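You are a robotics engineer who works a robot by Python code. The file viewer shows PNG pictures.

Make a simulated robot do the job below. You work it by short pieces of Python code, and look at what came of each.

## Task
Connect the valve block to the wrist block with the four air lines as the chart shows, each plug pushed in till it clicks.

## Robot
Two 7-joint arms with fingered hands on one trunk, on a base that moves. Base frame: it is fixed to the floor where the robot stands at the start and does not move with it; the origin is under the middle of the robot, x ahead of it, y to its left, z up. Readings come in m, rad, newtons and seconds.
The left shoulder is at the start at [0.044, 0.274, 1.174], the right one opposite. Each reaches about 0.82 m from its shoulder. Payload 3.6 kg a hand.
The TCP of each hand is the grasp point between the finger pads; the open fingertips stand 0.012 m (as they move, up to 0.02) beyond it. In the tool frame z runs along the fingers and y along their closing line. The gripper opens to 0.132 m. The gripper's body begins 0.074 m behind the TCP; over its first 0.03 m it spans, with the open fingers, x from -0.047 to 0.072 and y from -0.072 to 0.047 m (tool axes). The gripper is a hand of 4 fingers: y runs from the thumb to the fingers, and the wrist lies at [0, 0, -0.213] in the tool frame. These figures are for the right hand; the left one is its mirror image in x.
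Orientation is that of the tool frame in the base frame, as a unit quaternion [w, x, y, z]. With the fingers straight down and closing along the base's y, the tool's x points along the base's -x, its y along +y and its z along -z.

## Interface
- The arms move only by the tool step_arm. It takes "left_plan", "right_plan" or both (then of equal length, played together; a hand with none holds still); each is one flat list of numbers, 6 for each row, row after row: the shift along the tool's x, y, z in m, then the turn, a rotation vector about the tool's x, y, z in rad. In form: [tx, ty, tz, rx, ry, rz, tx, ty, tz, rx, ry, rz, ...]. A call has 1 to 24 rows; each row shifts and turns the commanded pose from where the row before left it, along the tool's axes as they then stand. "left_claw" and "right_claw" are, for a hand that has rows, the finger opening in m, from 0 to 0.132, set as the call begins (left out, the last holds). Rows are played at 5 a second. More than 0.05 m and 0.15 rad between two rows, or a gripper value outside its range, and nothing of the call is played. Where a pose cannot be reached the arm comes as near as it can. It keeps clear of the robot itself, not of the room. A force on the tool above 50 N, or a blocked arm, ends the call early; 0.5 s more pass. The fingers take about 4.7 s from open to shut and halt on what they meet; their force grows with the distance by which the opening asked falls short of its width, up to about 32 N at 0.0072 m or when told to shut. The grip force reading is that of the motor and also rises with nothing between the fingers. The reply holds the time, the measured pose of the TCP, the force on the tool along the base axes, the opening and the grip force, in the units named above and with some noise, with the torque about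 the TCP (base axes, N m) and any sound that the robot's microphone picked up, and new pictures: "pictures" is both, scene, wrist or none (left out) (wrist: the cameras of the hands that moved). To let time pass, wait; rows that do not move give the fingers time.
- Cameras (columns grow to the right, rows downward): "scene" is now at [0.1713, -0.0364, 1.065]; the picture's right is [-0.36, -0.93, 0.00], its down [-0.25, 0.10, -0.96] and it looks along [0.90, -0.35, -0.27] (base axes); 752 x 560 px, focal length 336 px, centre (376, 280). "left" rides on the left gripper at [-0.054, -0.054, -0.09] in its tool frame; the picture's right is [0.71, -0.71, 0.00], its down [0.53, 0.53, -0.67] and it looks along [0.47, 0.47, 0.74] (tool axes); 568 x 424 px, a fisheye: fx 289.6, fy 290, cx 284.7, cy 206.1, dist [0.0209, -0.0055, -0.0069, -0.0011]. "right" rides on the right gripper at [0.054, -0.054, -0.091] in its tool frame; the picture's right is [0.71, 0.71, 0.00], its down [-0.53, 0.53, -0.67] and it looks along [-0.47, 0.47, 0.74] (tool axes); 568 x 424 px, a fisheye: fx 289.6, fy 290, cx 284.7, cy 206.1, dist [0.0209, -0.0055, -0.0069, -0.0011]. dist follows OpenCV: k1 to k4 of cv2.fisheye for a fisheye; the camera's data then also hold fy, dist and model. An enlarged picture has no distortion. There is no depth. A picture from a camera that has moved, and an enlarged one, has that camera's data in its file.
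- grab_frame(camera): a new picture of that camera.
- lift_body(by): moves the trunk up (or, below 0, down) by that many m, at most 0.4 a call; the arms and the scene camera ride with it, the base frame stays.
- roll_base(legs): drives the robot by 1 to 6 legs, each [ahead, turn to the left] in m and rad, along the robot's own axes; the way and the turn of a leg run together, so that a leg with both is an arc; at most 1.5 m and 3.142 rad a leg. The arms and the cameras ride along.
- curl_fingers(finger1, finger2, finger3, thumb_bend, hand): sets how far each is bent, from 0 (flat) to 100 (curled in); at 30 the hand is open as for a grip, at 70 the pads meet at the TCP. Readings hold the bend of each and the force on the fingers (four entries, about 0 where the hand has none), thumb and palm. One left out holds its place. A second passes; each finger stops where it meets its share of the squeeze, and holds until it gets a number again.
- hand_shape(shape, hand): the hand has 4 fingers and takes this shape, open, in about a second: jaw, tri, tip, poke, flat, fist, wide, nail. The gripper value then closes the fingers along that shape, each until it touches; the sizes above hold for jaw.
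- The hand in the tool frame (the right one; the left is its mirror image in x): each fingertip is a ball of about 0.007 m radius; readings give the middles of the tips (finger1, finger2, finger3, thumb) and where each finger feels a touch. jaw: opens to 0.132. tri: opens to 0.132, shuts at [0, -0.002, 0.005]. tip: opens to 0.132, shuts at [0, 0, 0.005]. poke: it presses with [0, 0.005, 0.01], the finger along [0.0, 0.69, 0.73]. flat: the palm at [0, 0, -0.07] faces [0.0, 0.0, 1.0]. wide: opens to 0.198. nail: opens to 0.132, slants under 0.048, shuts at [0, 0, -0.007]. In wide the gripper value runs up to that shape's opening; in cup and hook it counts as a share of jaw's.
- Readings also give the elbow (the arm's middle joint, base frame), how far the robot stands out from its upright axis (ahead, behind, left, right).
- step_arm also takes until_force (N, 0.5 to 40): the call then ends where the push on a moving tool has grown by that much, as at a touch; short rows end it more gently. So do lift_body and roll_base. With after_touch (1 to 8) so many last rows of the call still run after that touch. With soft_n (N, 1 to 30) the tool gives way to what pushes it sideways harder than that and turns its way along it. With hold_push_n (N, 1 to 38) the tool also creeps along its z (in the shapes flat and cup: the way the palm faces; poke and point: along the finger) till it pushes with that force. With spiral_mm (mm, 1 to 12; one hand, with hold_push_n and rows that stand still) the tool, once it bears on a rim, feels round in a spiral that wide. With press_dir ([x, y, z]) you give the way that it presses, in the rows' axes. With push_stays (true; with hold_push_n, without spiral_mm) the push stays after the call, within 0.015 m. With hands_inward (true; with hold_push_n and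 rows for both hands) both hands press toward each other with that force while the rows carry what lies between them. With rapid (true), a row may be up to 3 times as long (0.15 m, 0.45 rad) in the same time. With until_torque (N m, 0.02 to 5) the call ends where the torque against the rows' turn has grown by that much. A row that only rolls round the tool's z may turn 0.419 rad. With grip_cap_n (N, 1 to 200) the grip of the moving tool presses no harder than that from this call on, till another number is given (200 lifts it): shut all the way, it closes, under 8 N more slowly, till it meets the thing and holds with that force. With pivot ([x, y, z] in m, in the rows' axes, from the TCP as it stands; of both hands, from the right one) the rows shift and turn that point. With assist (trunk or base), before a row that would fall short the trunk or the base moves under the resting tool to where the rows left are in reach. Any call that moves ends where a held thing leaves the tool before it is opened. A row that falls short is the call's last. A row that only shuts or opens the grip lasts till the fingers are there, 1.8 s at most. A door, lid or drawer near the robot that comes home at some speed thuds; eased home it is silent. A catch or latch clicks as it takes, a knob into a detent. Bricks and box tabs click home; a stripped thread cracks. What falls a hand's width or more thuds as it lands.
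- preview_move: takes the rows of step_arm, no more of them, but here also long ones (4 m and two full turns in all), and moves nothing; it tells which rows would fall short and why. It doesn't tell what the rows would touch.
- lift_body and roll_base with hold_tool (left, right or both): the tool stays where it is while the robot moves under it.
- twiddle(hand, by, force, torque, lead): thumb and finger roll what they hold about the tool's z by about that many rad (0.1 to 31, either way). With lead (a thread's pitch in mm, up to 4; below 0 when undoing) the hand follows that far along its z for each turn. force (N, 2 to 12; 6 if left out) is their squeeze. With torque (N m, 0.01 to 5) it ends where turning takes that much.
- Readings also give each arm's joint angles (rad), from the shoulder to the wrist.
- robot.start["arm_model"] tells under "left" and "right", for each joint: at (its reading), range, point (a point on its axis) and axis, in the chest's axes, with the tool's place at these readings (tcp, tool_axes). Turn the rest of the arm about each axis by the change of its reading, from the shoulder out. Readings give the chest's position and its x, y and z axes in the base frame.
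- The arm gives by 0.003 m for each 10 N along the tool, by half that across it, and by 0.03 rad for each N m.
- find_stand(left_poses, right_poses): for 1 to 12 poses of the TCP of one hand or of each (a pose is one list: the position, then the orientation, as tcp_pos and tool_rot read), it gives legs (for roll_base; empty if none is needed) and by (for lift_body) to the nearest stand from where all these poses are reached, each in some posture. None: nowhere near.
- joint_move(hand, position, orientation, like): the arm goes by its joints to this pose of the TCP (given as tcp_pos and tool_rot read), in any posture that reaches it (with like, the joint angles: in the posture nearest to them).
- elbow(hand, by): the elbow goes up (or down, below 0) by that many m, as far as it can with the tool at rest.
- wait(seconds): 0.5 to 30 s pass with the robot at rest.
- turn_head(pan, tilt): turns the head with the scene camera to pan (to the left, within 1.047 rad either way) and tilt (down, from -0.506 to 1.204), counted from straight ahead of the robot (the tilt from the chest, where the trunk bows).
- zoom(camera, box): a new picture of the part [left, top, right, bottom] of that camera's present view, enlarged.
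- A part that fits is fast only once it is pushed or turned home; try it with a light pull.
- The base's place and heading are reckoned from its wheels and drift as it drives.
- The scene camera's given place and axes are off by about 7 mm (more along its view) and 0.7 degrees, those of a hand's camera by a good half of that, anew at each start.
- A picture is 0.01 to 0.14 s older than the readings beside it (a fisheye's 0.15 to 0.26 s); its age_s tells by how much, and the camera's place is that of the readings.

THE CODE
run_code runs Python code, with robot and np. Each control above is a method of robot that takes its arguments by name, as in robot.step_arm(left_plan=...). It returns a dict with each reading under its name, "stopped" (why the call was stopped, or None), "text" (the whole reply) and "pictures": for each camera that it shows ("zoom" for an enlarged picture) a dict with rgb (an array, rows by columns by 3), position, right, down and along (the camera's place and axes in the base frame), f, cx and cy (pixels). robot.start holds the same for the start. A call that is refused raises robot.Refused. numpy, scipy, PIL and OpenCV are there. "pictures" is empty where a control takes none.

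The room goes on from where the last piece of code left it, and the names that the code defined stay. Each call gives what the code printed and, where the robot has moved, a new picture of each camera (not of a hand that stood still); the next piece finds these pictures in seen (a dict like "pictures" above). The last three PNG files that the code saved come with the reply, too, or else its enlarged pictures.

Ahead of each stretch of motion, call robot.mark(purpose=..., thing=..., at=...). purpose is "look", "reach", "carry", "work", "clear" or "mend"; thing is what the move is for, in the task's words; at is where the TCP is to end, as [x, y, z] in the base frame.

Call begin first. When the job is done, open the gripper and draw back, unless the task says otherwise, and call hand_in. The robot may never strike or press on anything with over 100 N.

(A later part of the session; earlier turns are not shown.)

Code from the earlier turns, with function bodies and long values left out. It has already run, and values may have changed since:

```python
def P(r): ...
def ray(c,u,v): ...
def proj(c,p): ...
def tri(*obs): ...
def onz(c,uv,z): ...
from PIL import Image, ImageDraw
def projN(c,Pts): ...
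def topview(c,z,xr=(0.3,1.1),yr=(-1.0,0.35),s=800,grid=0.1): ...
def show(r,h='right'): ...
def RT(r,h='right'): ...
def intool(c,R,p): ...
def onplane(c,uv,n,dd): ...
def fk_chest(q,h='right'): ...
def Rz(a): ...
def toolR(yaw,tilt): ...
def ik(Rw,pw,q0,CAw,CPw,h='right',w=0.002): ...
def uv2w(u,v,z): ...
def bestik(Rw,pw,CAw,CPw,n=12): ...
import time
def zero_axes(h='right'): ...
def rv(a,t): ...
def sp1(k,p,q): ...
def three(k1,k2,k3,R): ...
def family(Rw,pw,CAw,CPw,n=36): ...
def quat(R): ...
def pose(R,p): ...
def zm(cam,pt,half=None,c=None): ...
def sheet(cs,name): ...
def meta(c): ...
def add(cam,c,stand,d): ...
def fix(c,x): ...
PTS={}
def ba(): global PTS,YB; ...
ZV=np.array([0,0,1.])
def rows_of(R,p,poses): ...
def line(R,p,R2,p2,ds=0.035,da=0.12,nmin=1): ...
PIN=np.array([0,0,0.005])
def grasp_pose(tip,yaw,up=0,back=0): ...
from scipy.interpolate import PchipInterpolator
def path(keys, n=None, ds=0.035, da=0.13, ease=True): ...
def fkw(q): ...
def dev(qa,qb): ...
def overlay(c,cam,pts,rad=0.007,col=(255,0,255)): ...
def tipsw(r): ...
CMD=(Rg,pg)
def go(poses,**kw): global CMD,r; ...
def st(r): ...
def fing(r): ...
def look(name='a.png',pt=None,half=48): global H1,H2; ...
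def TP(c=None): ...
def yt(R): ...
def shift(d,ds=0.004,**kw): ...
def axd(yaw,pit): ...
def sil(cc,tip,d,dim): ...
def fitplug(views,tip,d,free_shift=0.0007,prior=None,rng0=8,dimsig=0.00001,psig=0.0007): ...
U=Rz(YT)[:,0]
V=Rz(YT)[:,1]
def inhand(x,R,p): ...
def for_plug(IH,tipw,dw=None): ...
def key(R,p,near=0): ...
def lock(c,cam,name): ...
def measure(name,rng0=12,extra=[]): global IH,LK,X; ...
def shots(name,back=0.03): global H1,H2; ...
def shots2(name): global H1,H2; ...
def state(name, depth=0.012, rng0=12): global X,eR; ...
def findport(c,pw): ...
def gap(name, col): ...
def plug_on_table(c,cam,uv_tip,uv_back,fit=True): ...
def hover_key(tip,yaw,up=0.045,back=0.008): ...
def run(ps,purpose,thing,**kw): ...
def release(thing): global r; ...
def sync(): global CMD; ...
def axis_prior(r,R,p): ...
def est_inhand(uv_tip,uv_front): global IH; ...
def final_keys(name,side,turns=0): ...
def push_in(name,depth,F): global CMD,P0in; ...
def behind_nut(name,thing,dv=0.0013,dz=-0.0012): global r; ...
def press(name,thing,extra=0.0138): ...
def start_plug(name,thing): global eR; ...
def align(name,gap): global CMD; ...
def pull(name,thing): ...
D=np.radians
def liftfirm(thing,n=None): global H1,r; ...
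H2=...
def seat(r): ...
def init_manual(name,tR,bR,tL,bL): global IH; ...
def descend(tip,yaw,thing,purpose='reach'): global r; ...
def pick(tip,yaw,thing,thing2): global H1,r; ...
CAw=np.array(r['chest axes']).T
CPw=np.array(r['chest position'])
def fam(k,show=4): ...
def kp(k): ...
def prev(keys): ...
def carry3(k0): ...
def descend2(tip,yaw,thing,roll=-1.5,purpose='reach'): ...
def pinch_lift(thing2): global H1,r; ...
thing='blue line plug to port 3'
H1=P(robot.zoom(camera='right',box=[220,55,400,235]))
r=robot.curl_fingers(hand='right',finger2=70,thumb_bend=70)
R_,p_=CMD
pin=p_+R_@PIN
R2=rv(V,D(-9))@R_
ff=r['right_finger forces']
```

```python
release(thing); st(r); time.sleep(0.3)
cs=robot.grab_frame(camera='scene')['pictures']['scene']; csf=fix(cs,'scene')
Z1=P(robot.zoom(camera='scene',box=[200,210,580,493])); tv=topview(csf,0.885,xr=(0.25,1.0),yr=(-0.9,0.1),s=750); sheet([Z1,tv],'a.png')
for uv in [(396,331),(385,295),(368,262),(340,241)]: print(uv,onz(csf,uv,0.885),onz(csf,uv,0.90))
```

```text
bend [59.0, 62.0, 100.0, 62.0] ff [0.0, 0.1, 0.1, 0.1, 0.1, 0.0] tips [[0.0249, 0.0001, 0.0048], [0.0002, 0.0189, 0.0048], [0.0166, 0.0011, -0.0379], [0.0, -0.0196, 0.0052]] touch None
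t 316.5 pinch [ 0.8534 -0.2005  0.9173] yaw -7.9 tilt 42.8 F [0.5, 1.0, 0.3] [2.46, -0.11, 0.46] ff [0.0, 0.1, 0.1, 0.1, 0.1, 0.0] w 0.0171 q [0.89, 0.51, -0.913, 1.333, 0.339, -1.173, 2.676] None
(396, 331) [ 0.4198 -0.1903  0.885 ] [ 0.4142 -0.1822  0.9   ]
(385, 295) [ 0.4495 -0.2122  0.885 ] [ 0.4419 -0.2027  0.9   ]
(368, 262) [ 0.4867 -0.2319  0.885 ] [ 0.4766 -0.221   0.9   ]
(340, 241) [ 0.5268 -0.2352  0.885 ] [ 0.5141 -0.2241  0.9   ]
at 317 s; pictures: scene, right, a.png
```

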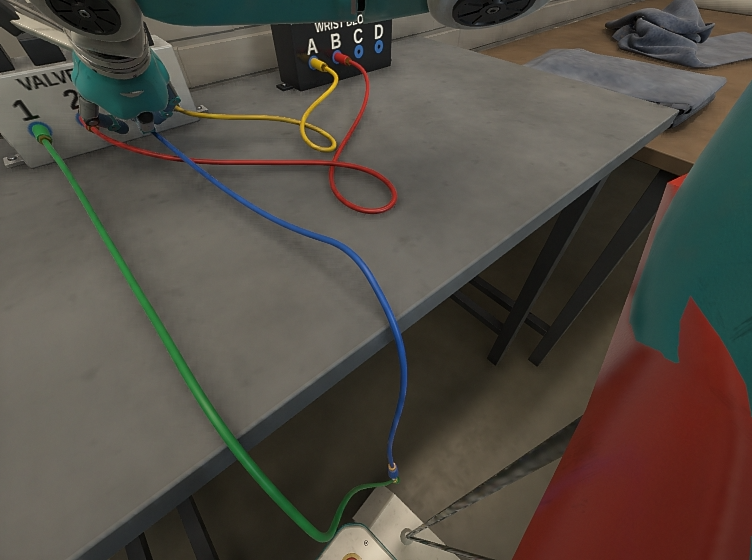

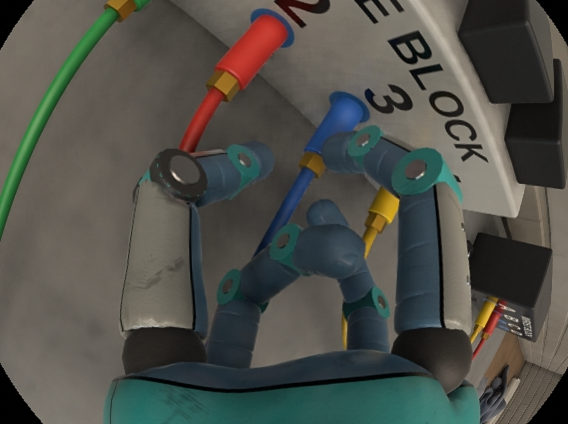

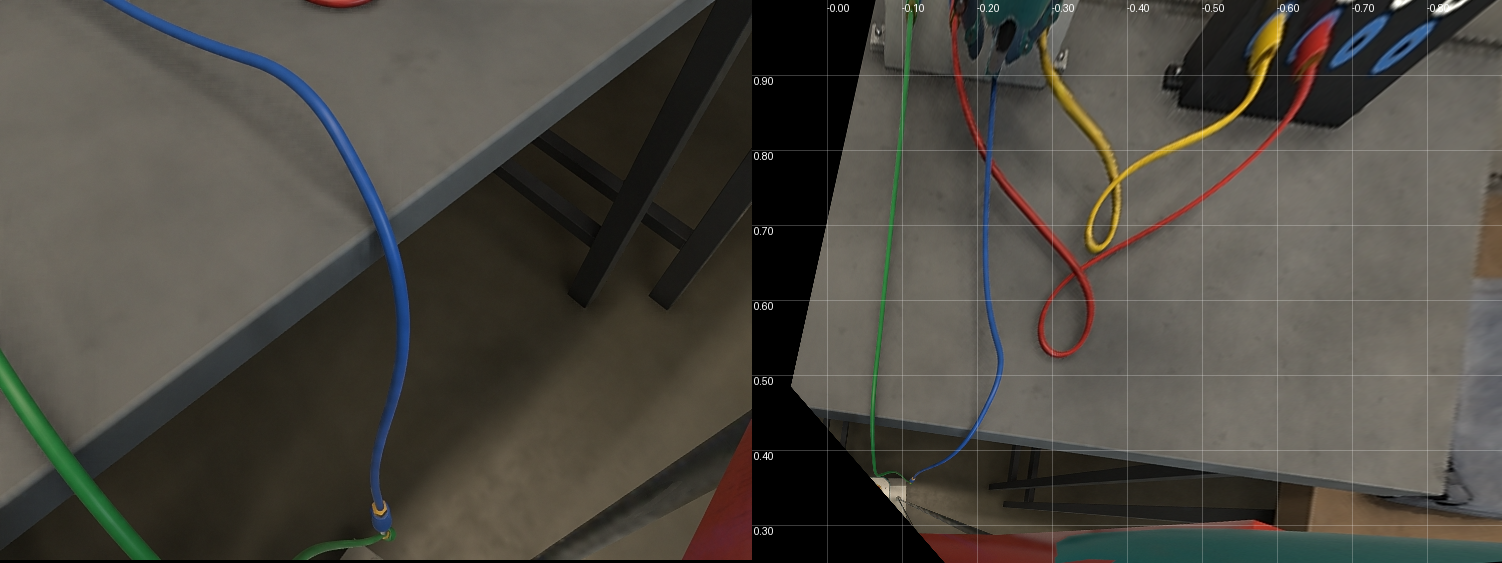

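```python
sync(); k0=key(*CMD)
reach=[np.r_[k0[:3]-0.03*U+0.05*ZV,k0[3]+0.05,k0[4]],[0.72,-0.24,1.0,D(35),D(35)],[0.62,-0.27,1.0,D(85),D(28)],[0.52,-0.24,0.99,D(135),D(23)],[0.46,-0.198,0.95,D(172),D(22)]]
work=[[0.445,-0.196,0.897,D(172),D(22)],[0.55,-0.24,1.08,D(190),D(22)],[0.68,-0.33,1.22,D(240),D(25)],[0.68,-0.34,1.19,D(260),D(30)],[0.60,-0.30,1.03,D(270),D(35)],[0.56,-0.40,0.91,D(280),D(39)],[0.6,-0.6,0.95,D(283),D(39)],[0.625,-0.70,0.89,D(285),D(39)],[0.70,-0.66,0.92,D(315),D(39)],[0.76,-0.61,0.93,D(345),D(39)],[0.79,-0.597,0.922,D(352),D(36)]]
prev(reach+work)
q=np.array(r['right_joint angles'])
for R_,p_ in path([k0]+reach+work,n=44):
    q,e,el=ik(R_,p_,q,CAw,CPw); print(p_.round(2),round(yt(R_)[0]),q.round(2),round(e,4),el.round(2))
```

```text
every row is in reach
right fingertips at the last pose, as now bent (base frame): [[0.809, -0.6, 0.937], [0.786, -0.616, 0.922], [0.777, -0.595, 0.967], [0.792, -0.577, 0.922]]
[ 0.84 -0.2   0.94] -7 [ 0.89  0.54 -0.9   1.41  0.36 -1.22  2.67] 0.0 [ 0.49 -0.38  1.1 ]
[ 0.82 -0.2   0.97] -5 [ 0.88  0.61 -0.88  1.59  0.4  -1.31  2.66] 0.0 [ 0.49 -0.4   1.11]
[ 0.78 -0.21  0.99] 7 [ 0.83  0.79 -0.85  1.81  0.59 -1.26  2.5 ] 0.0 [ 0.46 -0.45  1.12]
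[ 0.75 -0.23  1.  ] 20 [ 0.8   0.94 -0.82  1.9   0.81 -1.16  2.26] 0.0 [ 0.44 -0.49  1.14]
[ 0.72 -0.24  1.  ] 33 [ 0.77  1.05 -0.8   1.94  1.05 -1.07  1.97] 0.0 [ 0.42 -0.52  1.16]
[ 0.7  -0.25  1.  ] 45 [ 0.74  1.14 -0.77  1.95  1.26 -1.04  1.66] 0.0 [ 0.41 -0.53  1.18]
[ 0.67 -0.26  1.  ] 58 [ 0.71  1.19 -0.75  1.94  1.45 -1.06  1.34] 0.0 [ 0.39 -0.54  1.18]
[ 0.65 -0.27  1.  ] 71 [ 0.69  1.22 -0.73  1.93  1.6  -1.13  1.06] 0.0 [ 0.39 -0.55  1.19]
[ 0.62 -0.27  1.  ] 84 [ 0.69  1.23 -0.72  1.93  1.69 -1.22  0.82] 0.0 [ 0.38 -0.55  1.19]
[ 0.6  -0.27  1.  ] 96 [ 0.7   1.23 -0.73  1.96  1.73 -1.31  0.64] 0.0 [ 0.39 -0.55  1.19]
[ 0.57 -0.26  1.  ] 109 [ 0.72  1.22 -0.76  2.    1.74 -1.38  0.49] 0.0 [ 0.39 -0.55  1.19]
[ 0.55 -0.25  1.  ] 122 [ 0.75  1.19 -0.79  2.06  1.73 -1.45  0.37] 0.0 [ 0.4  -0.54  1.19]
[ 0.52 -0.24  0.99] 135 [ 0.77  1.15 -0.83  2.11  1.72 -1.52  0.25] 0.0 [ 0.41 -0.53  1.18]
[ 0.5  -0.23  0.99] 148 [ 0.81  1.09 -0.88  2.14  1.69 -1.58  0.14] 0.0 [ 0.42 -0.52  1.17]
[ 0.49 -0.21  0.98] 161 [ 0.84  1.01 -0.95  2.16  1.65 -1.64  0.03] 0.0 [ 0.44 -0.5   1.16]
[ 0.46 -0.2   0.95] 172 [ 0.84  0.92 -1.04  2.19  1.56 -1.66 -0.06] 0.0 [ 0.45 -0.48  1.14]
[ 0.45 -0.2   0.91] 172 [ 0.76  0.89 -1.12  2.16  1.43 -1.61 -0.1 ] 0.0 [ 0.44 -0.48  1.12]
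[ 0.48 -0.21  0.96] 177 [ 0.87  0.93 -1.04  2.14  1.58 -1.7  -0.17] 0.0 [ 0.45 -0.48  1.15]
[ 0.51 -0.22  1.01] -179 [ 0.98  0.95 -0.97  2.09  1.72 -1.8  -0.27] 0.0 [ 0.47 -0.48  1.18]
[ 0.54 -0.23  1.06] -173 [ 1.09  0.96 -0.91  1.99  1.82 -1.91 -0.41] 0.0 [ 0.48 -0.48  1.21]
[ 0.57 -0.25  1.11] -165 [ 1.29  1.01 -1.01  1.85  1.9  -1.96 -0.64] 0.0 [ 0.49 -0.47  1.26]
[ 0.61 -0.27  1.15] -155 [ 1.54  1.04 -1.25  1.68  1.96 -1.96 -0.99] 0.0 [ 0.5  -0.46  1.33]
[ 0.65 -0.3   1.19] -143 [ 1.77  1.02 -1.5   1.5   1.98 -1.96 -1.39] 0.0 [ 0.49 -0.44  1.38]
[ 0.67 -0.32  1.22] -130 [ 1.9   0.99 -1.66  1.37  1.95 -1.96 -1.75] 0.0 [ 0.49 -0.42  1.41]
[ 0.68 -0.33  1.22] -117 [ 1.92  1.   -1.66  1.39  1.86 -1.96 -1.98] 0.0 [ 0.49 -0.42  1.41]
[ 0.68 -0.34  1.21] -105 [ 1.91  1.02 -1.68  1.51  1.77 -1.91 -2.12] 0.0 [ 0.49 -0.43  1.41]
[ 0.67 -0.33  1.16] -96 [ 1.85  1.02 -1.71  1.69  1.68 -1.83 -2.1 ] 0.0 [ 0.49 -0.43  1.39]
[ 0.64 -0.31  1.11] -94 [ 1.79  0.99 -1.73  1.85  1.64 -1.77 -1.95] 0.0 [ 0.5  -0.43  1.38]
[ 0.61 -0.3   1.06] -91 [ 1.72  0.94 -1.77  1.96  1.56 -1.71 -1.81] 0.0 [ 0.51 -0.42  1.35]
[ 0.59 -0.3   1.  ] -88 [ 1.62  0.9  -1.84  2.04  1.43 -1.66 -1.73] 0.0 [ 0.52 -0.42  1.32]
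[ 0.57 -0.34  0.95] -84 [ 1.53  0.92 -1.94  2.09  1.25 -1.6  -1.71] 0.0 [ 0.52 -0.43  1.29]
[ 0.56 -0.38  0.92] -81 [ 1.45  0.99 -2.04  2.11  1.06 -1.53 -1.73] 0.0 [ 0.5  -0.46  1.28]
[ 0.56 -0.44  0.92] -79 [ 1.46  1.15 -2.12  2.11  0.96 -1.44 -1.86] 0.0 [ 0.47 -0.5   1.29]
[ 0.58 -0.5   0.94] -78 [ 1.5   1.3  -2.16  2.07  0.92 -1.34 -2.04] 0.0 [ 0.43 -0.52  1.31]
[ 0.59 -0.56  0.95] -78 [ 1.52  1.42 -2.18  1.97  0.91 -1.23 -2.23] 0.0 [ 0.4  -0.54  1.33]
[ 0.6  -0.61  0.95] -77 [ 1.51  1.48 -2.2   1.82  0.92 -1.09 -2.39] 0.0 [ 0.39 -0.55  1.33]
[ 0.61 -0.67  0.92] -76 [ 1.41  1.43 -2.21  1.6   0.93 -0.91 -2.47] 0.0 [ 0.39 -0.55  1.31]
[ 0.64 -0.69  0.9 ] -72 [ 1.32  1.35 -2.21  1.4   0.96 -0.74 -2.57] 0.0 [ 0.41 -0.54  1.29]
[ 0.67 -0.68  0.91] -59 [ 1.37  1.37 -2.22  1.43  0.88 -0.65 -2.69] 0.0 [ 0.41 -0.54  1.3 ]
[ 0.7  -0.66  0.92] -46 [ 1.41  1.38 -2.23  1.43  0.82 -0.52 -2.83] 0.0 [ 0.41 -0.54  1.3 ]
[ 0.72 -0.64  0.93] -33 [ 1.44  1.37 -2.28  1.41  0.79 -0.36 -2.95] 0.0 [ 0.41 -0.54  1.31]
[ 0.74 -0.62  0.93] -20 [ 1.52  1.3  -2.42  1.35  0.69 -0.15 -2.95] 0.0 [ 0.43 -0.53  1.31]
[ 0.77 -0.6   0.93] -12 [ 1.53  1.2  -2.52  1.23  0.51  0.03 -2.78] 0.0003 [ 0.45 -0.51  1.31]
[ 0.79 -0.6   0.93] -8 [ 1.5   1.13 -2.52  1.09  0.21  0.16 -2.48] 0.0001 [ 0.47 -0.5   1.3 ]
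at 317 s; pictures: scene
```

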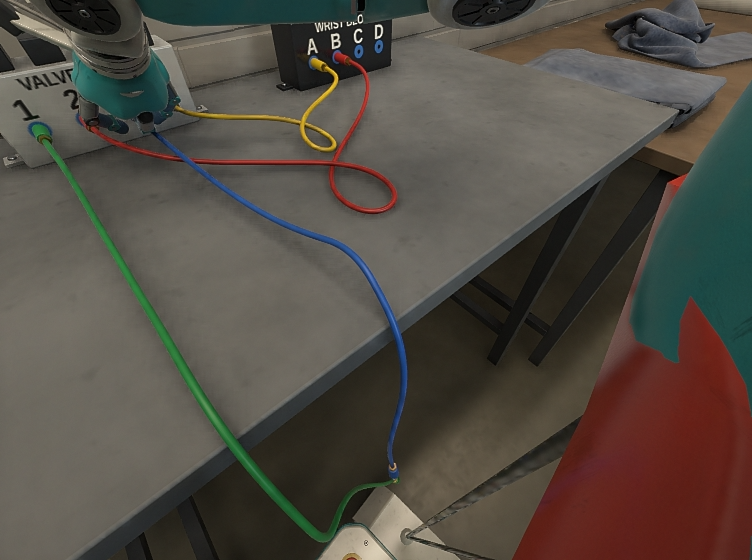

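```python
ps=path([k0]+reach,n=24,ds=0.028,da=0.15); run(ps,'mend','blue line, dangling end'); time.sleep(0.3)
cr=robot.grab_frame(camera='right')['pictures']['right']; H1=zm('right',np.array([0.445,-0.196,0.9]),110); Z1=zm('scene',np.array([0.445,-0.196,0.9]),130); sheet([H1,Z1],'a.png')
```

```text
24 [0.029 0.158] every row is in reach
["right joints allow a turn about the tool's z of: [2.967, -2.967]"]
t 322.5 pinch [ 0.4598 -0.1968  0.951 ] yaw 171.8 tilt 21.7 F [-0.2, 0.4, 0.3]  ff [0.0, 0.0, 0.1, 0.0, 0.0, 0.0] w 0.0171 q [0.869, 0.934, -1.066, 2.208, 1.573, -1.637, -0.044] None
at 322 s; pictures: scene, right, a.png
```

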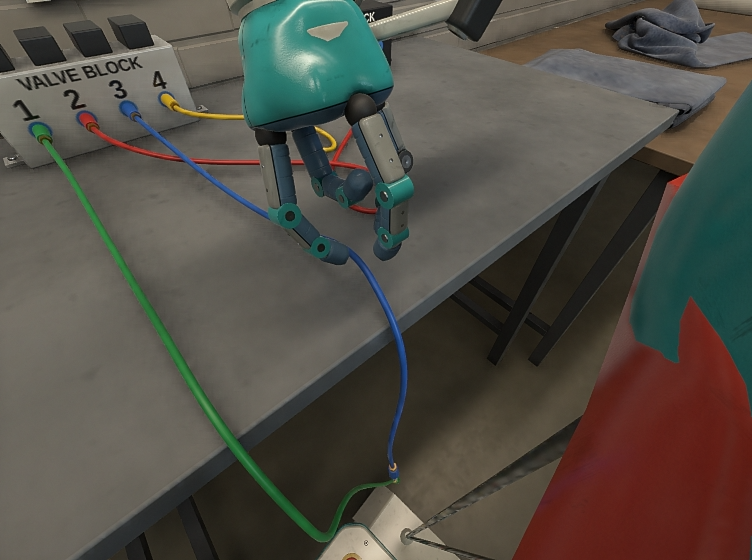

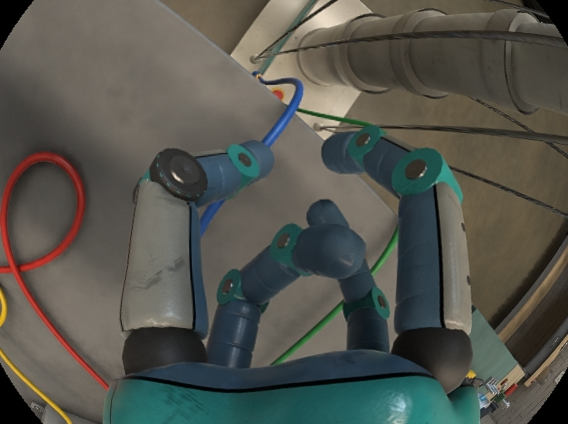

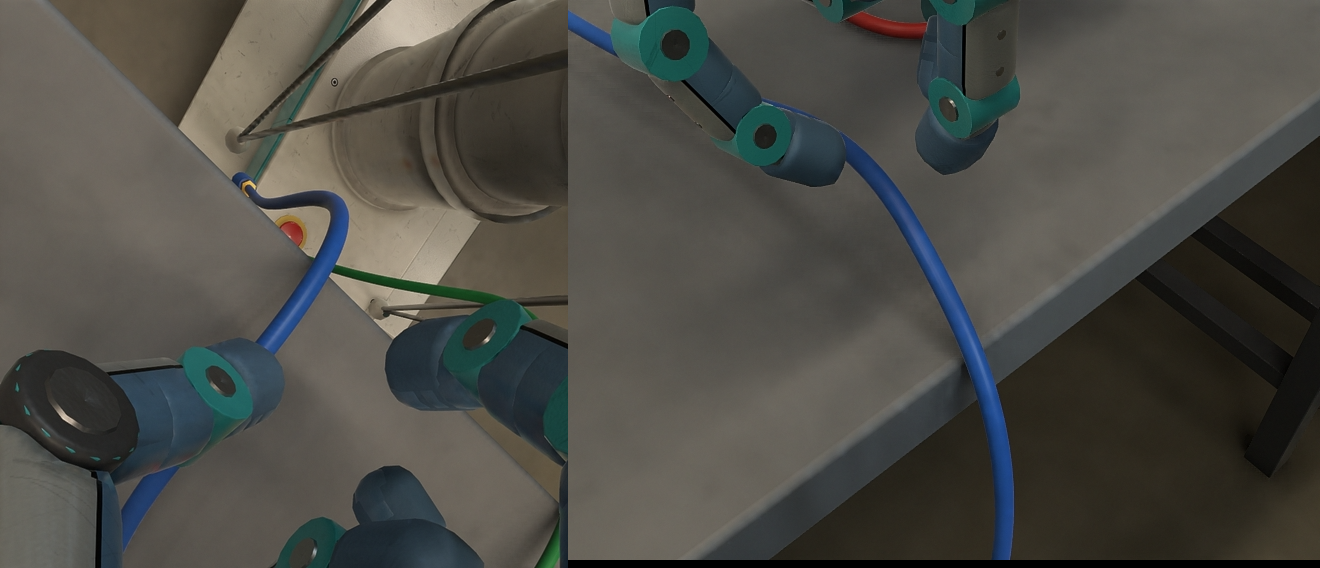

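```python
def curve3(cA,ptsA,cB,ptsB):
    B=np.array(ptsB,float); s=np.r_[0,np.cumsum(np.linalg.norm(np.diff(B,axis=0),axis=1))]; f=PchipInterpolator(s,B); BB=f(np.linspace(0,s[-1],400)); rb=[ray(cB,*b) for b in BB]; out=[]
    for a in ptsA:
        o1,d1=ray(cA,*a); e=[abs((o2-o1)@np.cross(d1,d2))/np.linalg.norm(np.cross(d1,d2)) for o2,d2 in rb]; j=int(np.argmin(e)); p_,er=tri((cA,a),(cB,BB[j])); out.append(p_); print(a,BB[j].round(0),p_,round(e[j],4))
    return np.array(out)
cR=fix(H1,'right'); cS=fix(Z1,'scene'); R,p=TP(); ft=np.array(r['right_fingertips']); print([proj(cS,p+R@f) for f in ft[:2]])
SB=[(x_-568,y_) for x_,y_ in [(790,112),(852,152),(895,207),(935,275),(965,335),(988,395),(1002,470),(1003,550)]]
C3=curve3(cR,[(130,520),(160,480),(268,343),(295,310),(322,272),(338,230)],cS,SB)
print(tri((cR,(247,187)),(fix(seen['scene'],'scene'),(392,467))))
```

```text
[array([371.5806, 132.2409]), array([240.7968, 147.3873])]
(130, 520) [223. 113.] [ 0.512  -0.2115  0.9115] 0.0001
(160, 480) [255. 130.] [ 0.4975 -0.2109  0.9136] 0.0
(268, 343) [348. 240.] [ 0.4546 -0.2031  0.9038] 0.0
(295, 310) [369. 279.] [ 0.4439 -0.2     0.8982] 0.0001
(322, 272) [395. 330.] [ 0.4316 -0.1965  0.8895] 0.0001
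(338, 230) [422. 401.] [ 0.4181 -0.1931  0.8709] 0.0
(array([ 0.3966, -0.1752,  0.5772]), [0.0009, 0.0009])
at 322 s; pictures: none, as the robot has not moved
```

```python
C3=curve3(cR,[(160,480),(268,343),(295,310),(322,272)],cS,[(a-12,b-10) for a,b in SB])
hp=(C3[1]+C3[2])/2; print(hp)
sync(); k0=key(*CMD,near=D(172)); kg=np.r_[hp+[0,0,-0.002],D(166),D(16)]
run(path([k0,kg+[0.002,0,0.02,0,0],kg],ds=0.01,da=0.05),'mend','blue line, dangling end',until_force=5); time.sleep(0.3)
H1=P(robot.zoom(camera='right',box=[200,90,390,280])); Z1=zm('scene',hp,65); sheet([H1,Z1],'a.png')
```

```text
(160, 480) [256. 129.] [ 0.4973 -0.211   0.9141] 0.0
(268, 343) [345. 247.] [ 0.4548 -0.2023  0.9014] 0.0001
(295, 310) [367. 288.] [ 0.4439 -0.1991  0.8954] 0.0001
(322, 272) [392. 341.] [ 0.4314 -0.1952  0.8858] 0.0001
[ 0.4494 -0.2007  0.8984]
8 [0.01  0.048] every row is in reach
["right joints allow a turn about the tool's z of: [3.142, -3.142]"]
t 325.2 pinch [ 0.4476 -0.2007  0.896 ] yaw 166.3 tilt 16.3 F [-0.2, 0.2, 0.5]  ff [0.1, 0.0, 0.0, 0.1, 0.0, 0.0] w 0.0171 q [0.75, 0.939, -1.148, 2.244, 1.319, -1.539, 0.049] None
at 325 s; pictures: scene, right, a.png
```

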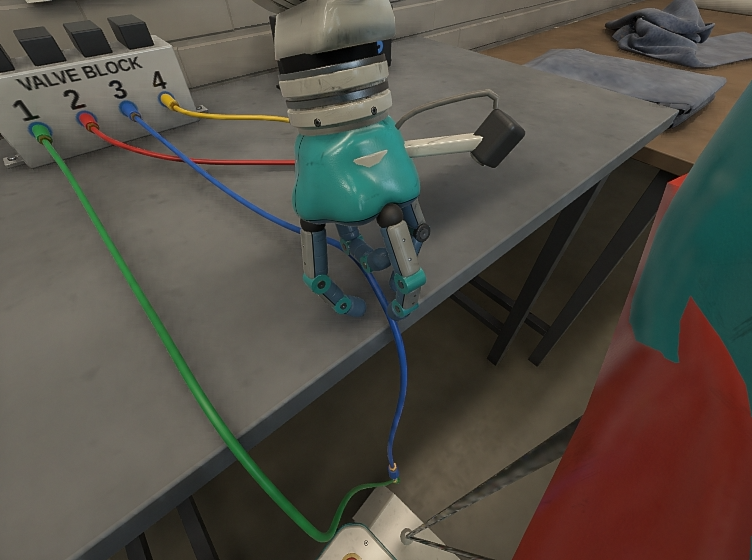

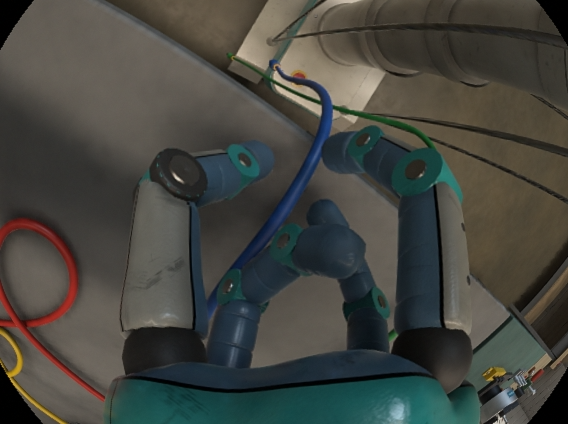

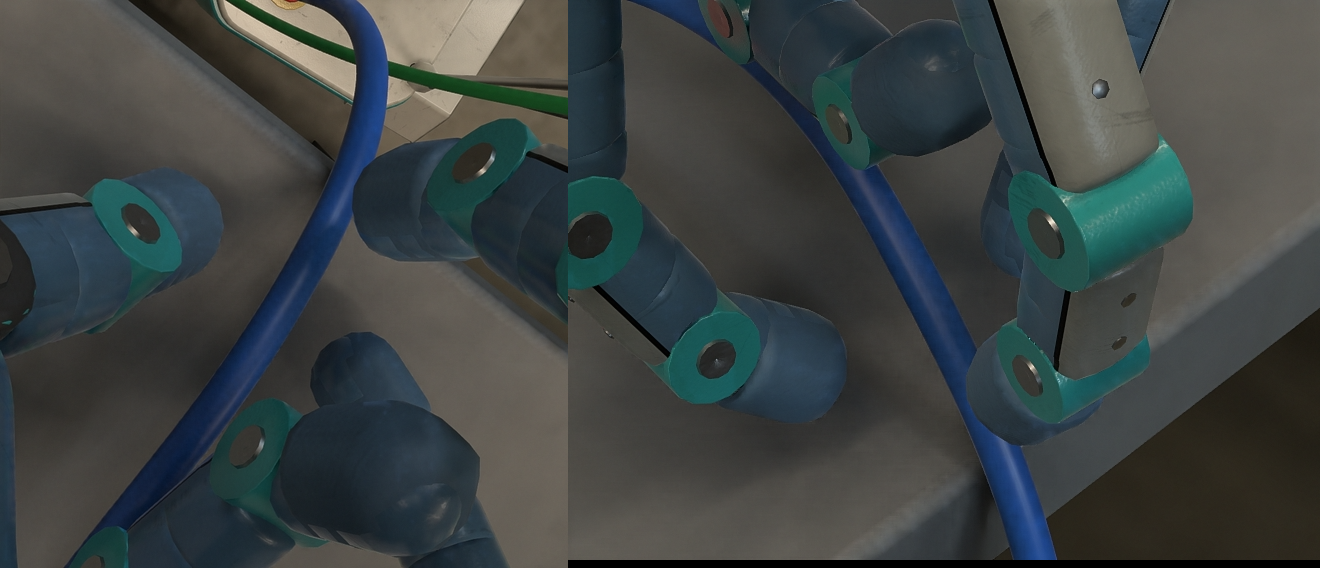

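```python
r=robot.curl_fingers(hand='right',finger1=56,finger2=76,thumb_bend=73); fing(r); st(r)
k0=key(*CMD,near=D(166))
up=[k0,[0.48,-0.21,0.98,D(178),D(22)],[0.57,-0.25,1.11,D(200),D(27)],[0.66,-0.29,1.20,D(232),D(32)],[0.715,-0.31,1.245,D(255),D(38)]]
PS=path(up,n=24,ds=0.025,da=0.1); print([round(np.linalg.norm(p_-(PTS['3']-0.036*U)),3) for _,p_ in PS]); print(robot.preview_move(right_plan=rows_of(*CMD,PS))['text'][:300])
time.sleep(0.2); H1=P(robot.zoom(camera='right',box=[200,90,390,280])); Z1=zm('scene',hp,65); sheet([H1,Z1],'a.png')
```

```text
bend [56.0, 70.0, 100.0, 69.0] ff [0.1, 0.1, 0.1, 0.1, 0.0, 0.1] tips [[0.03, 0.0005, 0.0055], [0.0003, 0.008, 0.0042], [0.0166, 0.0011, -0.0379], [0.0001, -0.0062, 0.0036]] touch None
t 326.1 pinch [ 0.4476 -0.2006  0.8964] yaw 166.3 tilt 16.3 F [0.6, -0.5, 0.0] [0.06, -0.09, 0.06] ff [0.1, 0.1, 0.1, 0.1, 0.0, 0.1] w 0.0156 q [0.752, 0.939, -1.147, 2.244, 1.319, -1.539, 0.049] None
[np.float64(0.413), np.float64(0.408), np.float64(0.401), np.float64(0.395), np.float64(0.389), np.float64(0.382), np.float64(0.376), np.float64(0.37), np.float64(0.365), np.float64(0.361), np.float64(0.357), np.float64(0.355), np.float64(0.353), np.float64(0.352), np.float64(0.353), np.float64(0.354), np.float64(0.355), np.float64(0.358), np.float64(0.361), np.float64(0.364), np.float64(0.368), np.float64(0.372), np.float64(0.374), np.float64(0.375)]
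every row is in reach
right fingertips at the last pose, as now bent (base frame): [[0.709, -0.333, 1.262], [0.708, -0.307, 1.245], [0.719, -0.297, 1.288], [0.721, -0.311, 1.244]]
at 327 s; pictures: scene, a.png
```

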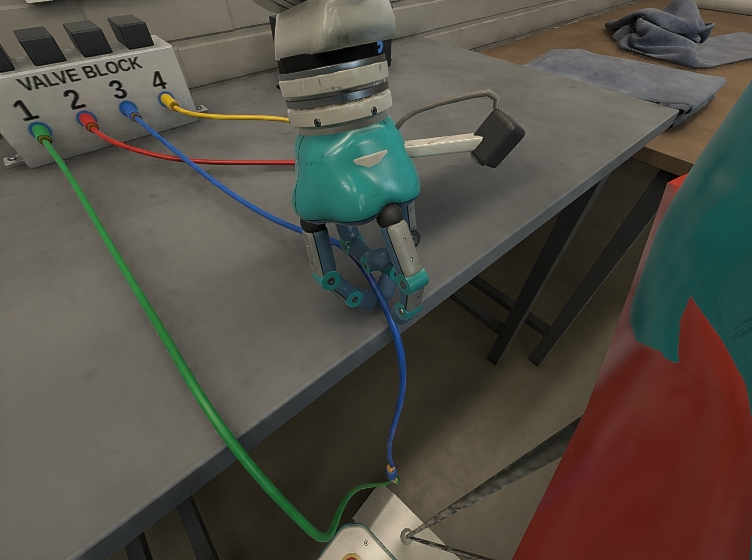

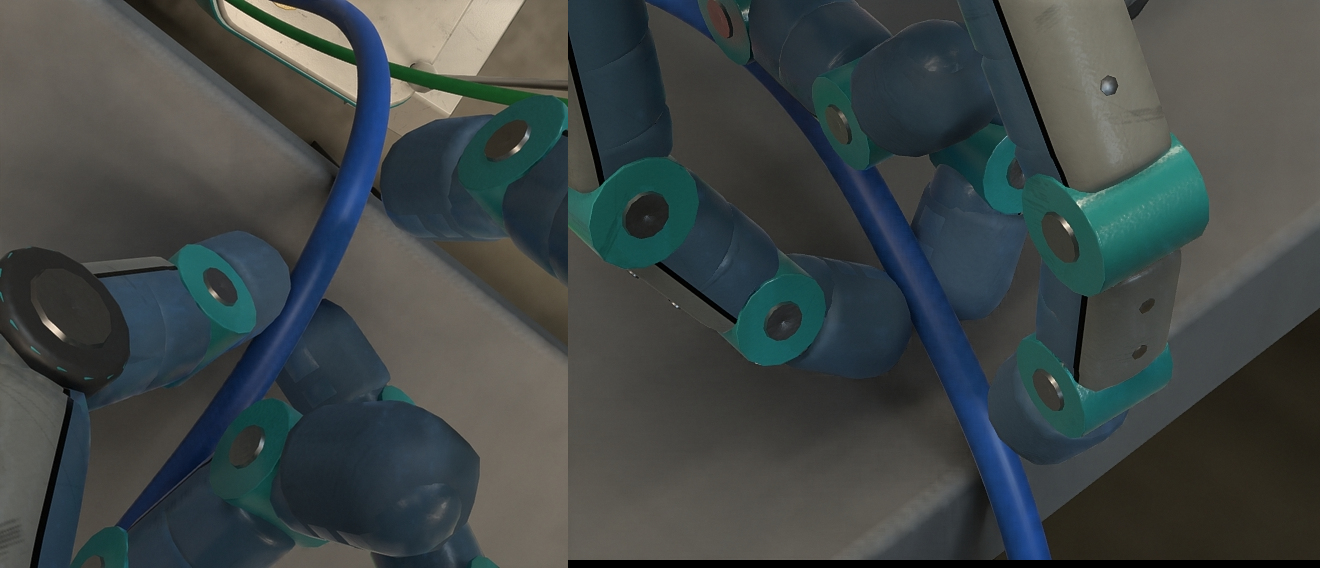

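```python
run(PS,'mend','blue line, dangling end'); fing(r); time.sleep(0.5)
cl=robot.grab_frame(camera='left')['pictures']['left']; sheet([Image.fromarray(cl['rgb']).rotate(180)],'a.png')
```

```text
24 [0.023 0.091] every row is in reach
["right joints allow a turn about the tool's z of: [5.411, -0.698]"]
t 333.3 pinch [ 0.7174 -0.3097  1.2442] yaw -104.8 tilt 38.0 F [0.4, 0.0, -0.5]  ff [0.0, 0.0, 0.0, 0.0, 0.1, 0.0] w 0.0154 q [2.124, 0.717, -2.042, 1.169, 1.925, -1.906, -2.307] None
bend [56.0, 70.0, 100.0, 69.0] ff [0.0, 0.0, 0.0, 0.0, 0.1, 0.0] tips [[0.03, 0.0005, 0.0055], [0.0003, 0.008, 0.0042], [0.0166, 0.0011, -0.0379], [0.0004, -0.0059, 0.0047]] touch None
at 333 s; pictures: scene, right, a.png
```

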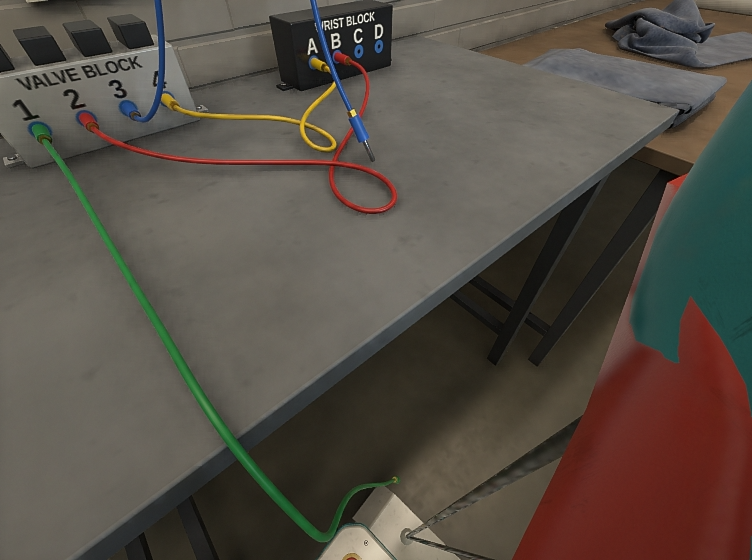

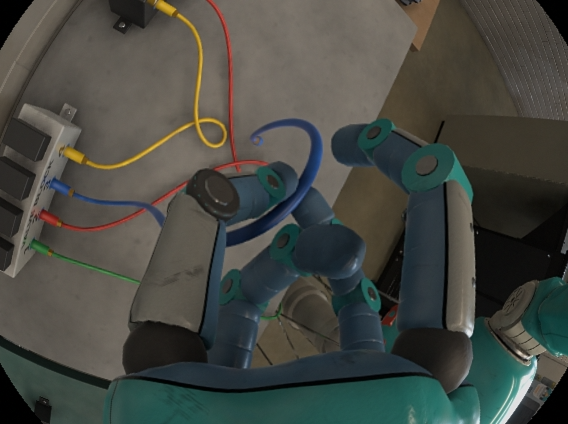

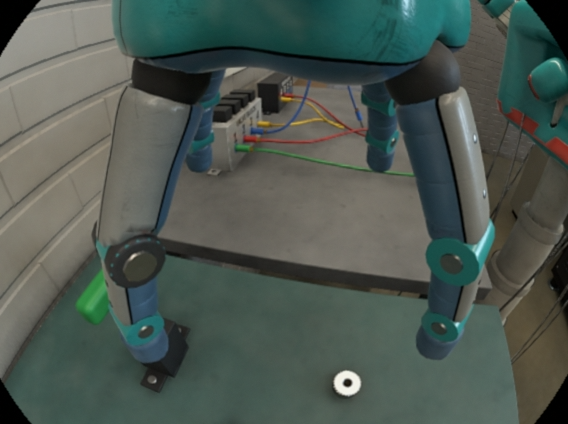

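```python
pt=np.array([0.62,-0.38,0.92]); Z1=zm('scene',pt,110); H2=zm('left',pt,48); H1=zm('right',pt,48); sheet([Z1,H2,H1],'a.png')
```

```text
at 333 s; pictures: a.png
```

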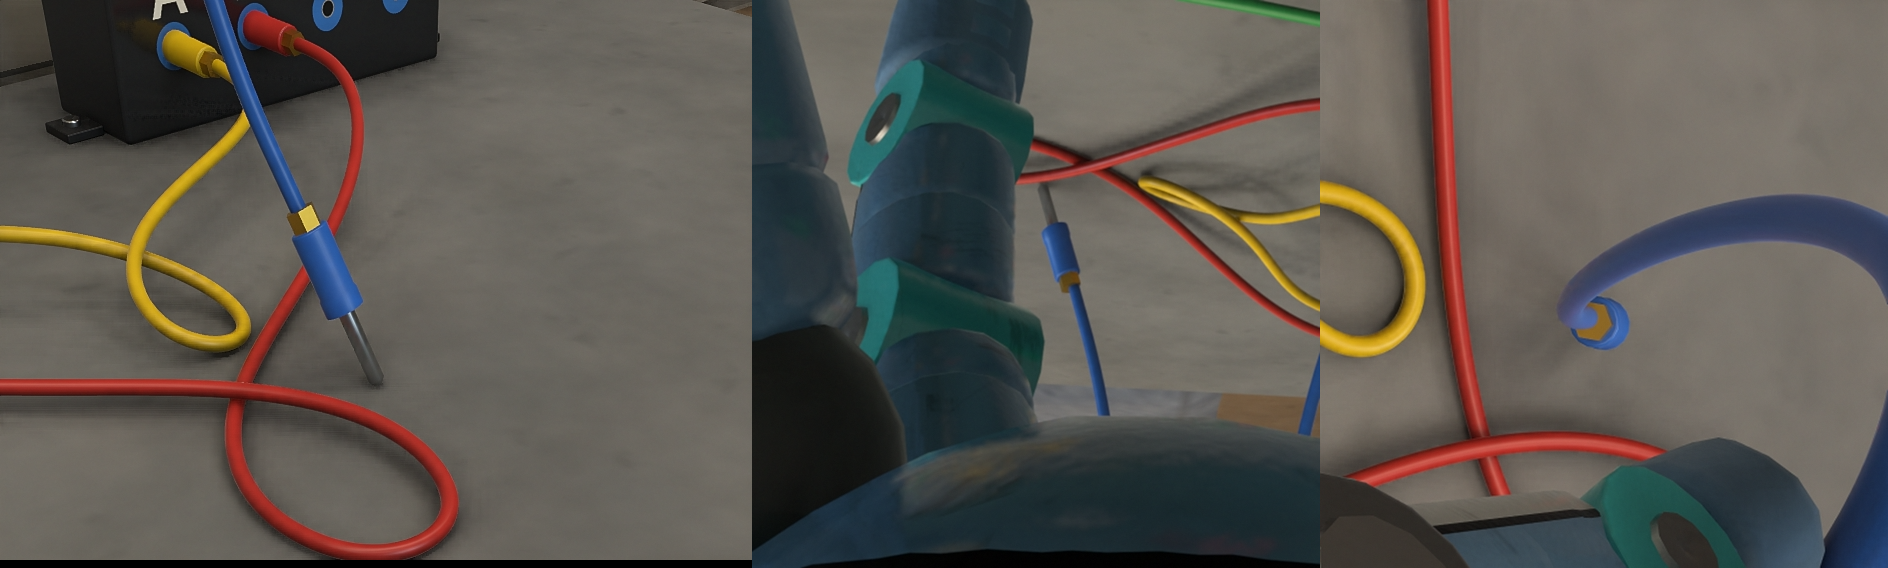

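```python
def look3(pt,hs=130,hl=48,hr=70):
    global Z1,H2,H1
    Z1=zm('scene',pt,hs); H2=zm('left',pt,hl); H1=zm('right',pt,hr); sheet([Z1,H2,H1],'a.png')
sync(); k0=key(*CMD,near=D(255))
PS=path([k0,[0.738,-0.35,1.256,D(254),D(38)],[0.715,-0.375,1.24,D(246),D(37)],[0.665,-0.40,1.19,D(236),D(36)]],ds=0.015,da=0.06); print([round(float(np.linalg.norm(p_+R_@PIN-(PTS['3']-0.036*U))),3) for R_,p_ in PS])
run(PS,'mend','blue line, dangling end'); time.sleep(0.5); look3(np.array([0.62,-0.43,0.92]))
```

```text
[0.373, 0.376, 0.38, 0.386, 0.39, 0.391, 0.392, 0.393, 0.392, 0.392, 0.391, 0.389, 0.389]
13 [0.015 0.059] every row is in reach
["right joints allow a turn about the tool's z of: [5.061, -1.047]"]
t 336.4 pinch [ 0.6638 -0.3985  1.1897] yaw -124.0 tilt 35.9 F [0.1, -0.2, -0.4]  ff [0.0, 0.0, 0.0, 0.1, 0.0, 0.0] w 0.0153 q [2.054, 0.991, -2.103, 1.396, 1.957, -1.847, -2.019] None
at 336 s; pictures: scene, right, a.png
```

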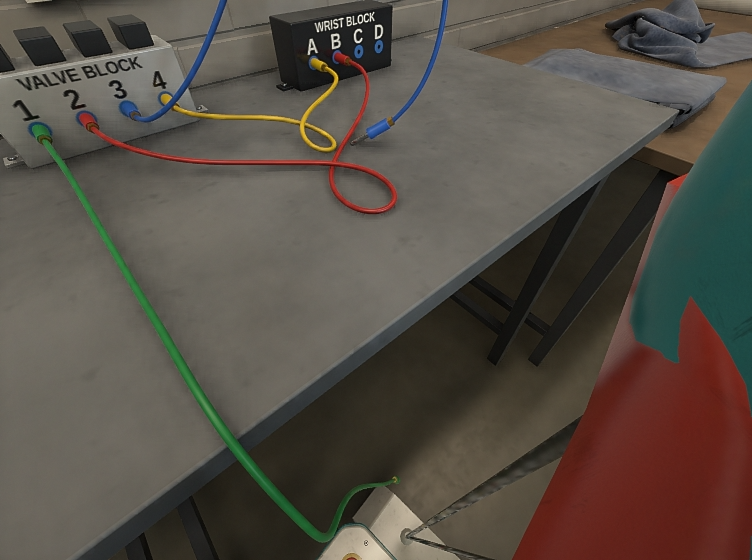

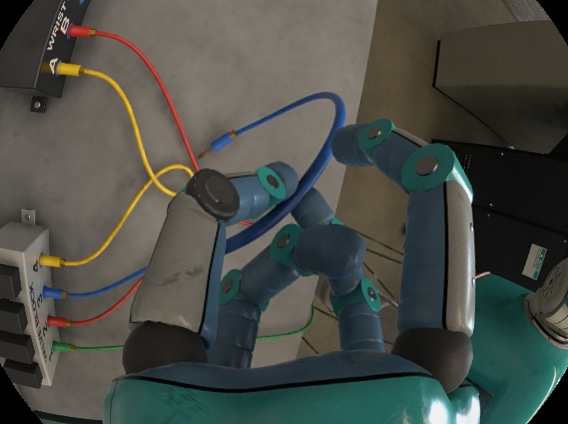

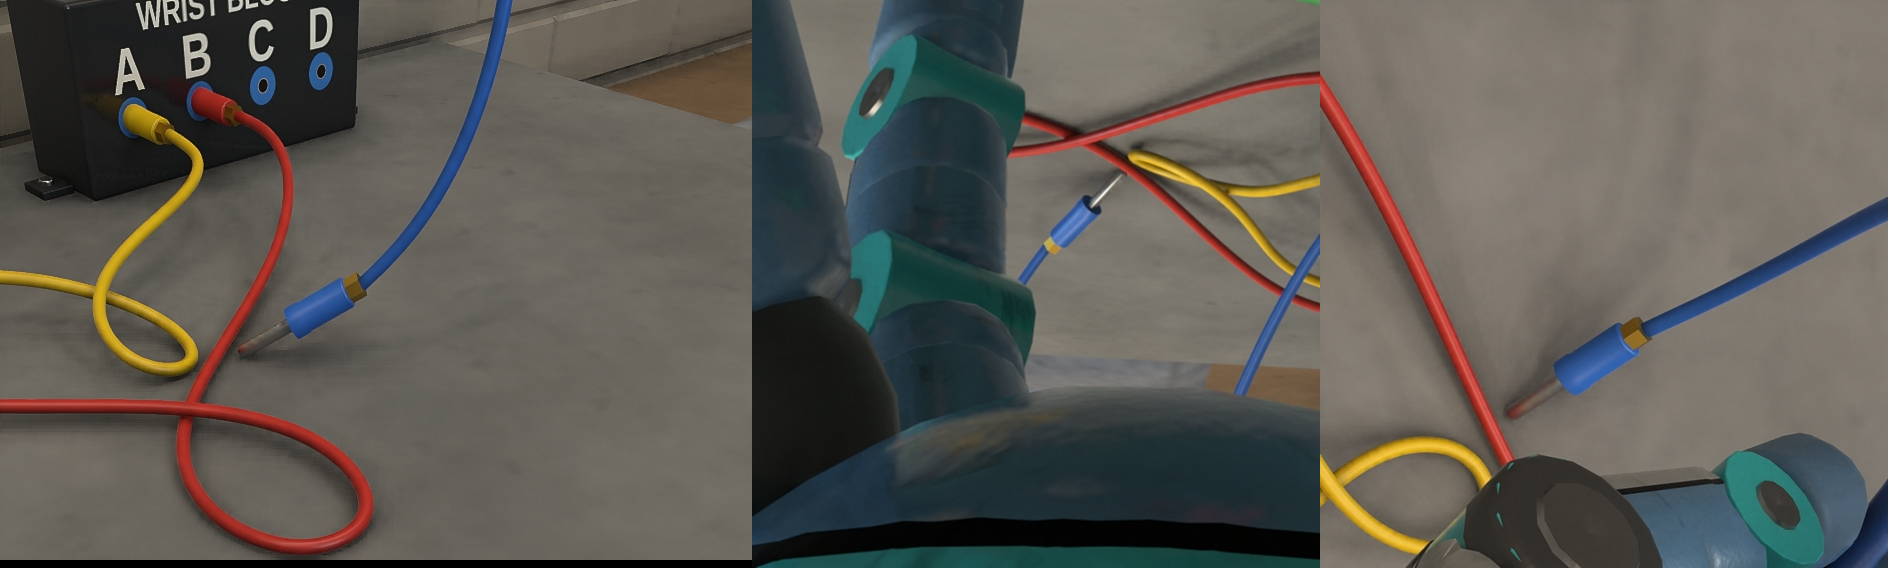

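```python
k0=key(*CMD,near=D(236))
PS=path([k0,[0.59,-0.43,1.085,D(232),D(33)],[0.535,-0.41,0.99,D(230),D(33)]],ds=0.02,da=0.06); print([round(float(np.linalg.norm(p_+R_@PIN-(PTS['3']-0.036*U))),3) for R_,p_ in PS])
run(PS,'mend','blue line, dangling end'); time.sleep(0.4); look3(np.array([0.60,-0.43,0.90]),hs=160,hr=110)
```

```text
[0.389, 0.389, 0.39, 0.39, 0.391, 0.391, 0.392, 0.393, 0.393, 0.394, 0.394, 0.395, 0.395, 0.396, 0.396]
15 [0.019 0.015] every row is in reach
["right joints allow a turn about the tool's z of: [4.538, -1.396]"]
t 339.7 pinch [ 0.532  -0.4075  0.9893] yaw -130.1 tilt 33.0 F [0.1, -0.6, -0.4]  ff [0.0, 0.1, 0.1, 0.0, 0.0, 0.0] w 0.0154 q [1.759, 1.175, -2.173, 1.977, 1.749, -1.417, -1.489] None
at 340 s; pictures: scene, right, a.png
```

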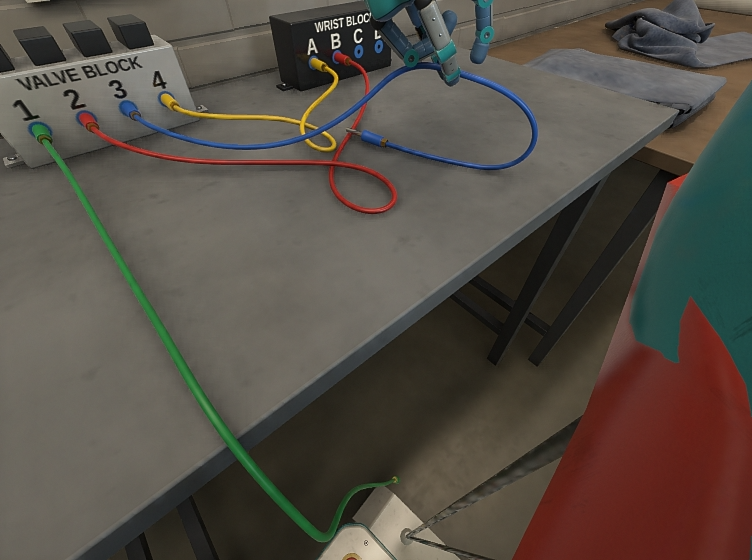

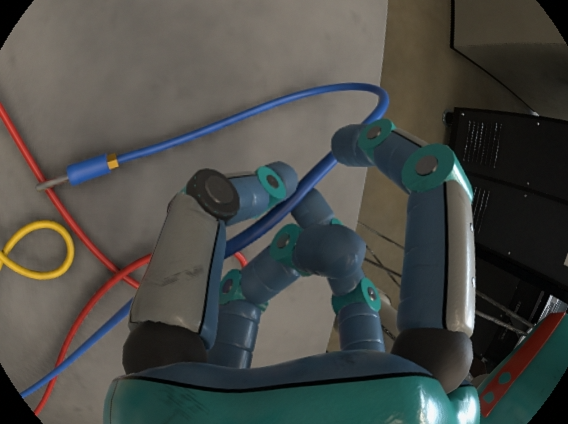

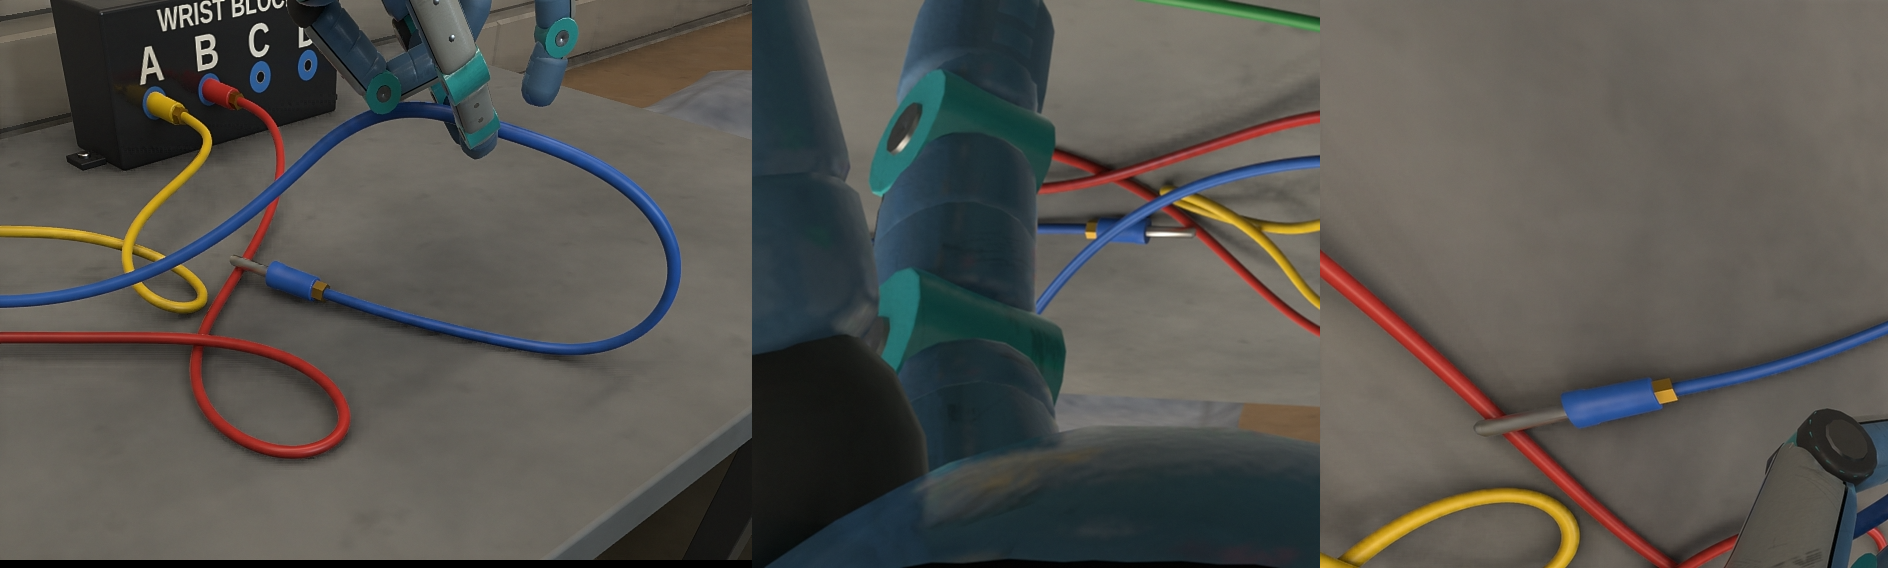

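```python
k0=key(*CMD,near=D(230))
PS=path([k0,[0.505,-0.345,0.95,D(222),D(30)],[0.492,-0.305,0.902,D(215),D(28)]],ds=0.018,da=0.06); print([round(float(np.linalg.norm(p_+R_@PIN-(PTS['3']-0.036*U))),3) for R_,p_ in PS])
run(PS,'mend','blue line, dangling end')
r=robot.curl_fingers(hand='right',finger1=58.5,finger2=62,thumb_bend=62); fing(r)
time.sleep(0.3); cs=robot.grab_frame(camera='scene')['pictures']['scene']; tv=topview(fix(cs,'scene'),0.885,xr=(0.25,1.0),yr=(-0.9,0.1),s=750); Z1=zm('scene',np.array([0.63,-0.42,0.89]),65); sheet([Z1,tv],'a.png')
```

```text
[0.395, 0.394, 0.392, 0.391, 0.39, 0.388, 0.388, 0.387, 0.387, 0.387, 0.388]
11 [0.016 0.032] every row is in reach
["right joints allow a turn about the tool's z of: [4.189, -1.92]"]
t 342.2 pinch [ 0.4898 -0.302   0.9024] yaw -145.3 tilt 28.1 F [-1.1, -0.4, 0.2]  ff [0.1, 0.0, 0.0, 0.0, 0.1, 0.0] w 0.0154 q [1.585, 0.925, -2.129, 2.004, 1.759, -1.154, -0.99] None
bend [58.0, 62.0, 100.0, 63.0] ff [0.0, 0.0, 0.0, 0.0, 0.1, 0.0] tips [[0.0271, -0.0003, 0.0051], [0.0, 0.0196, 0.0045], [0.0171, 0.0001, -0.0396], [0.0003, -0.0186, 0.0054]] touch None
at 343 s; pictures: scene, right, a.png
```

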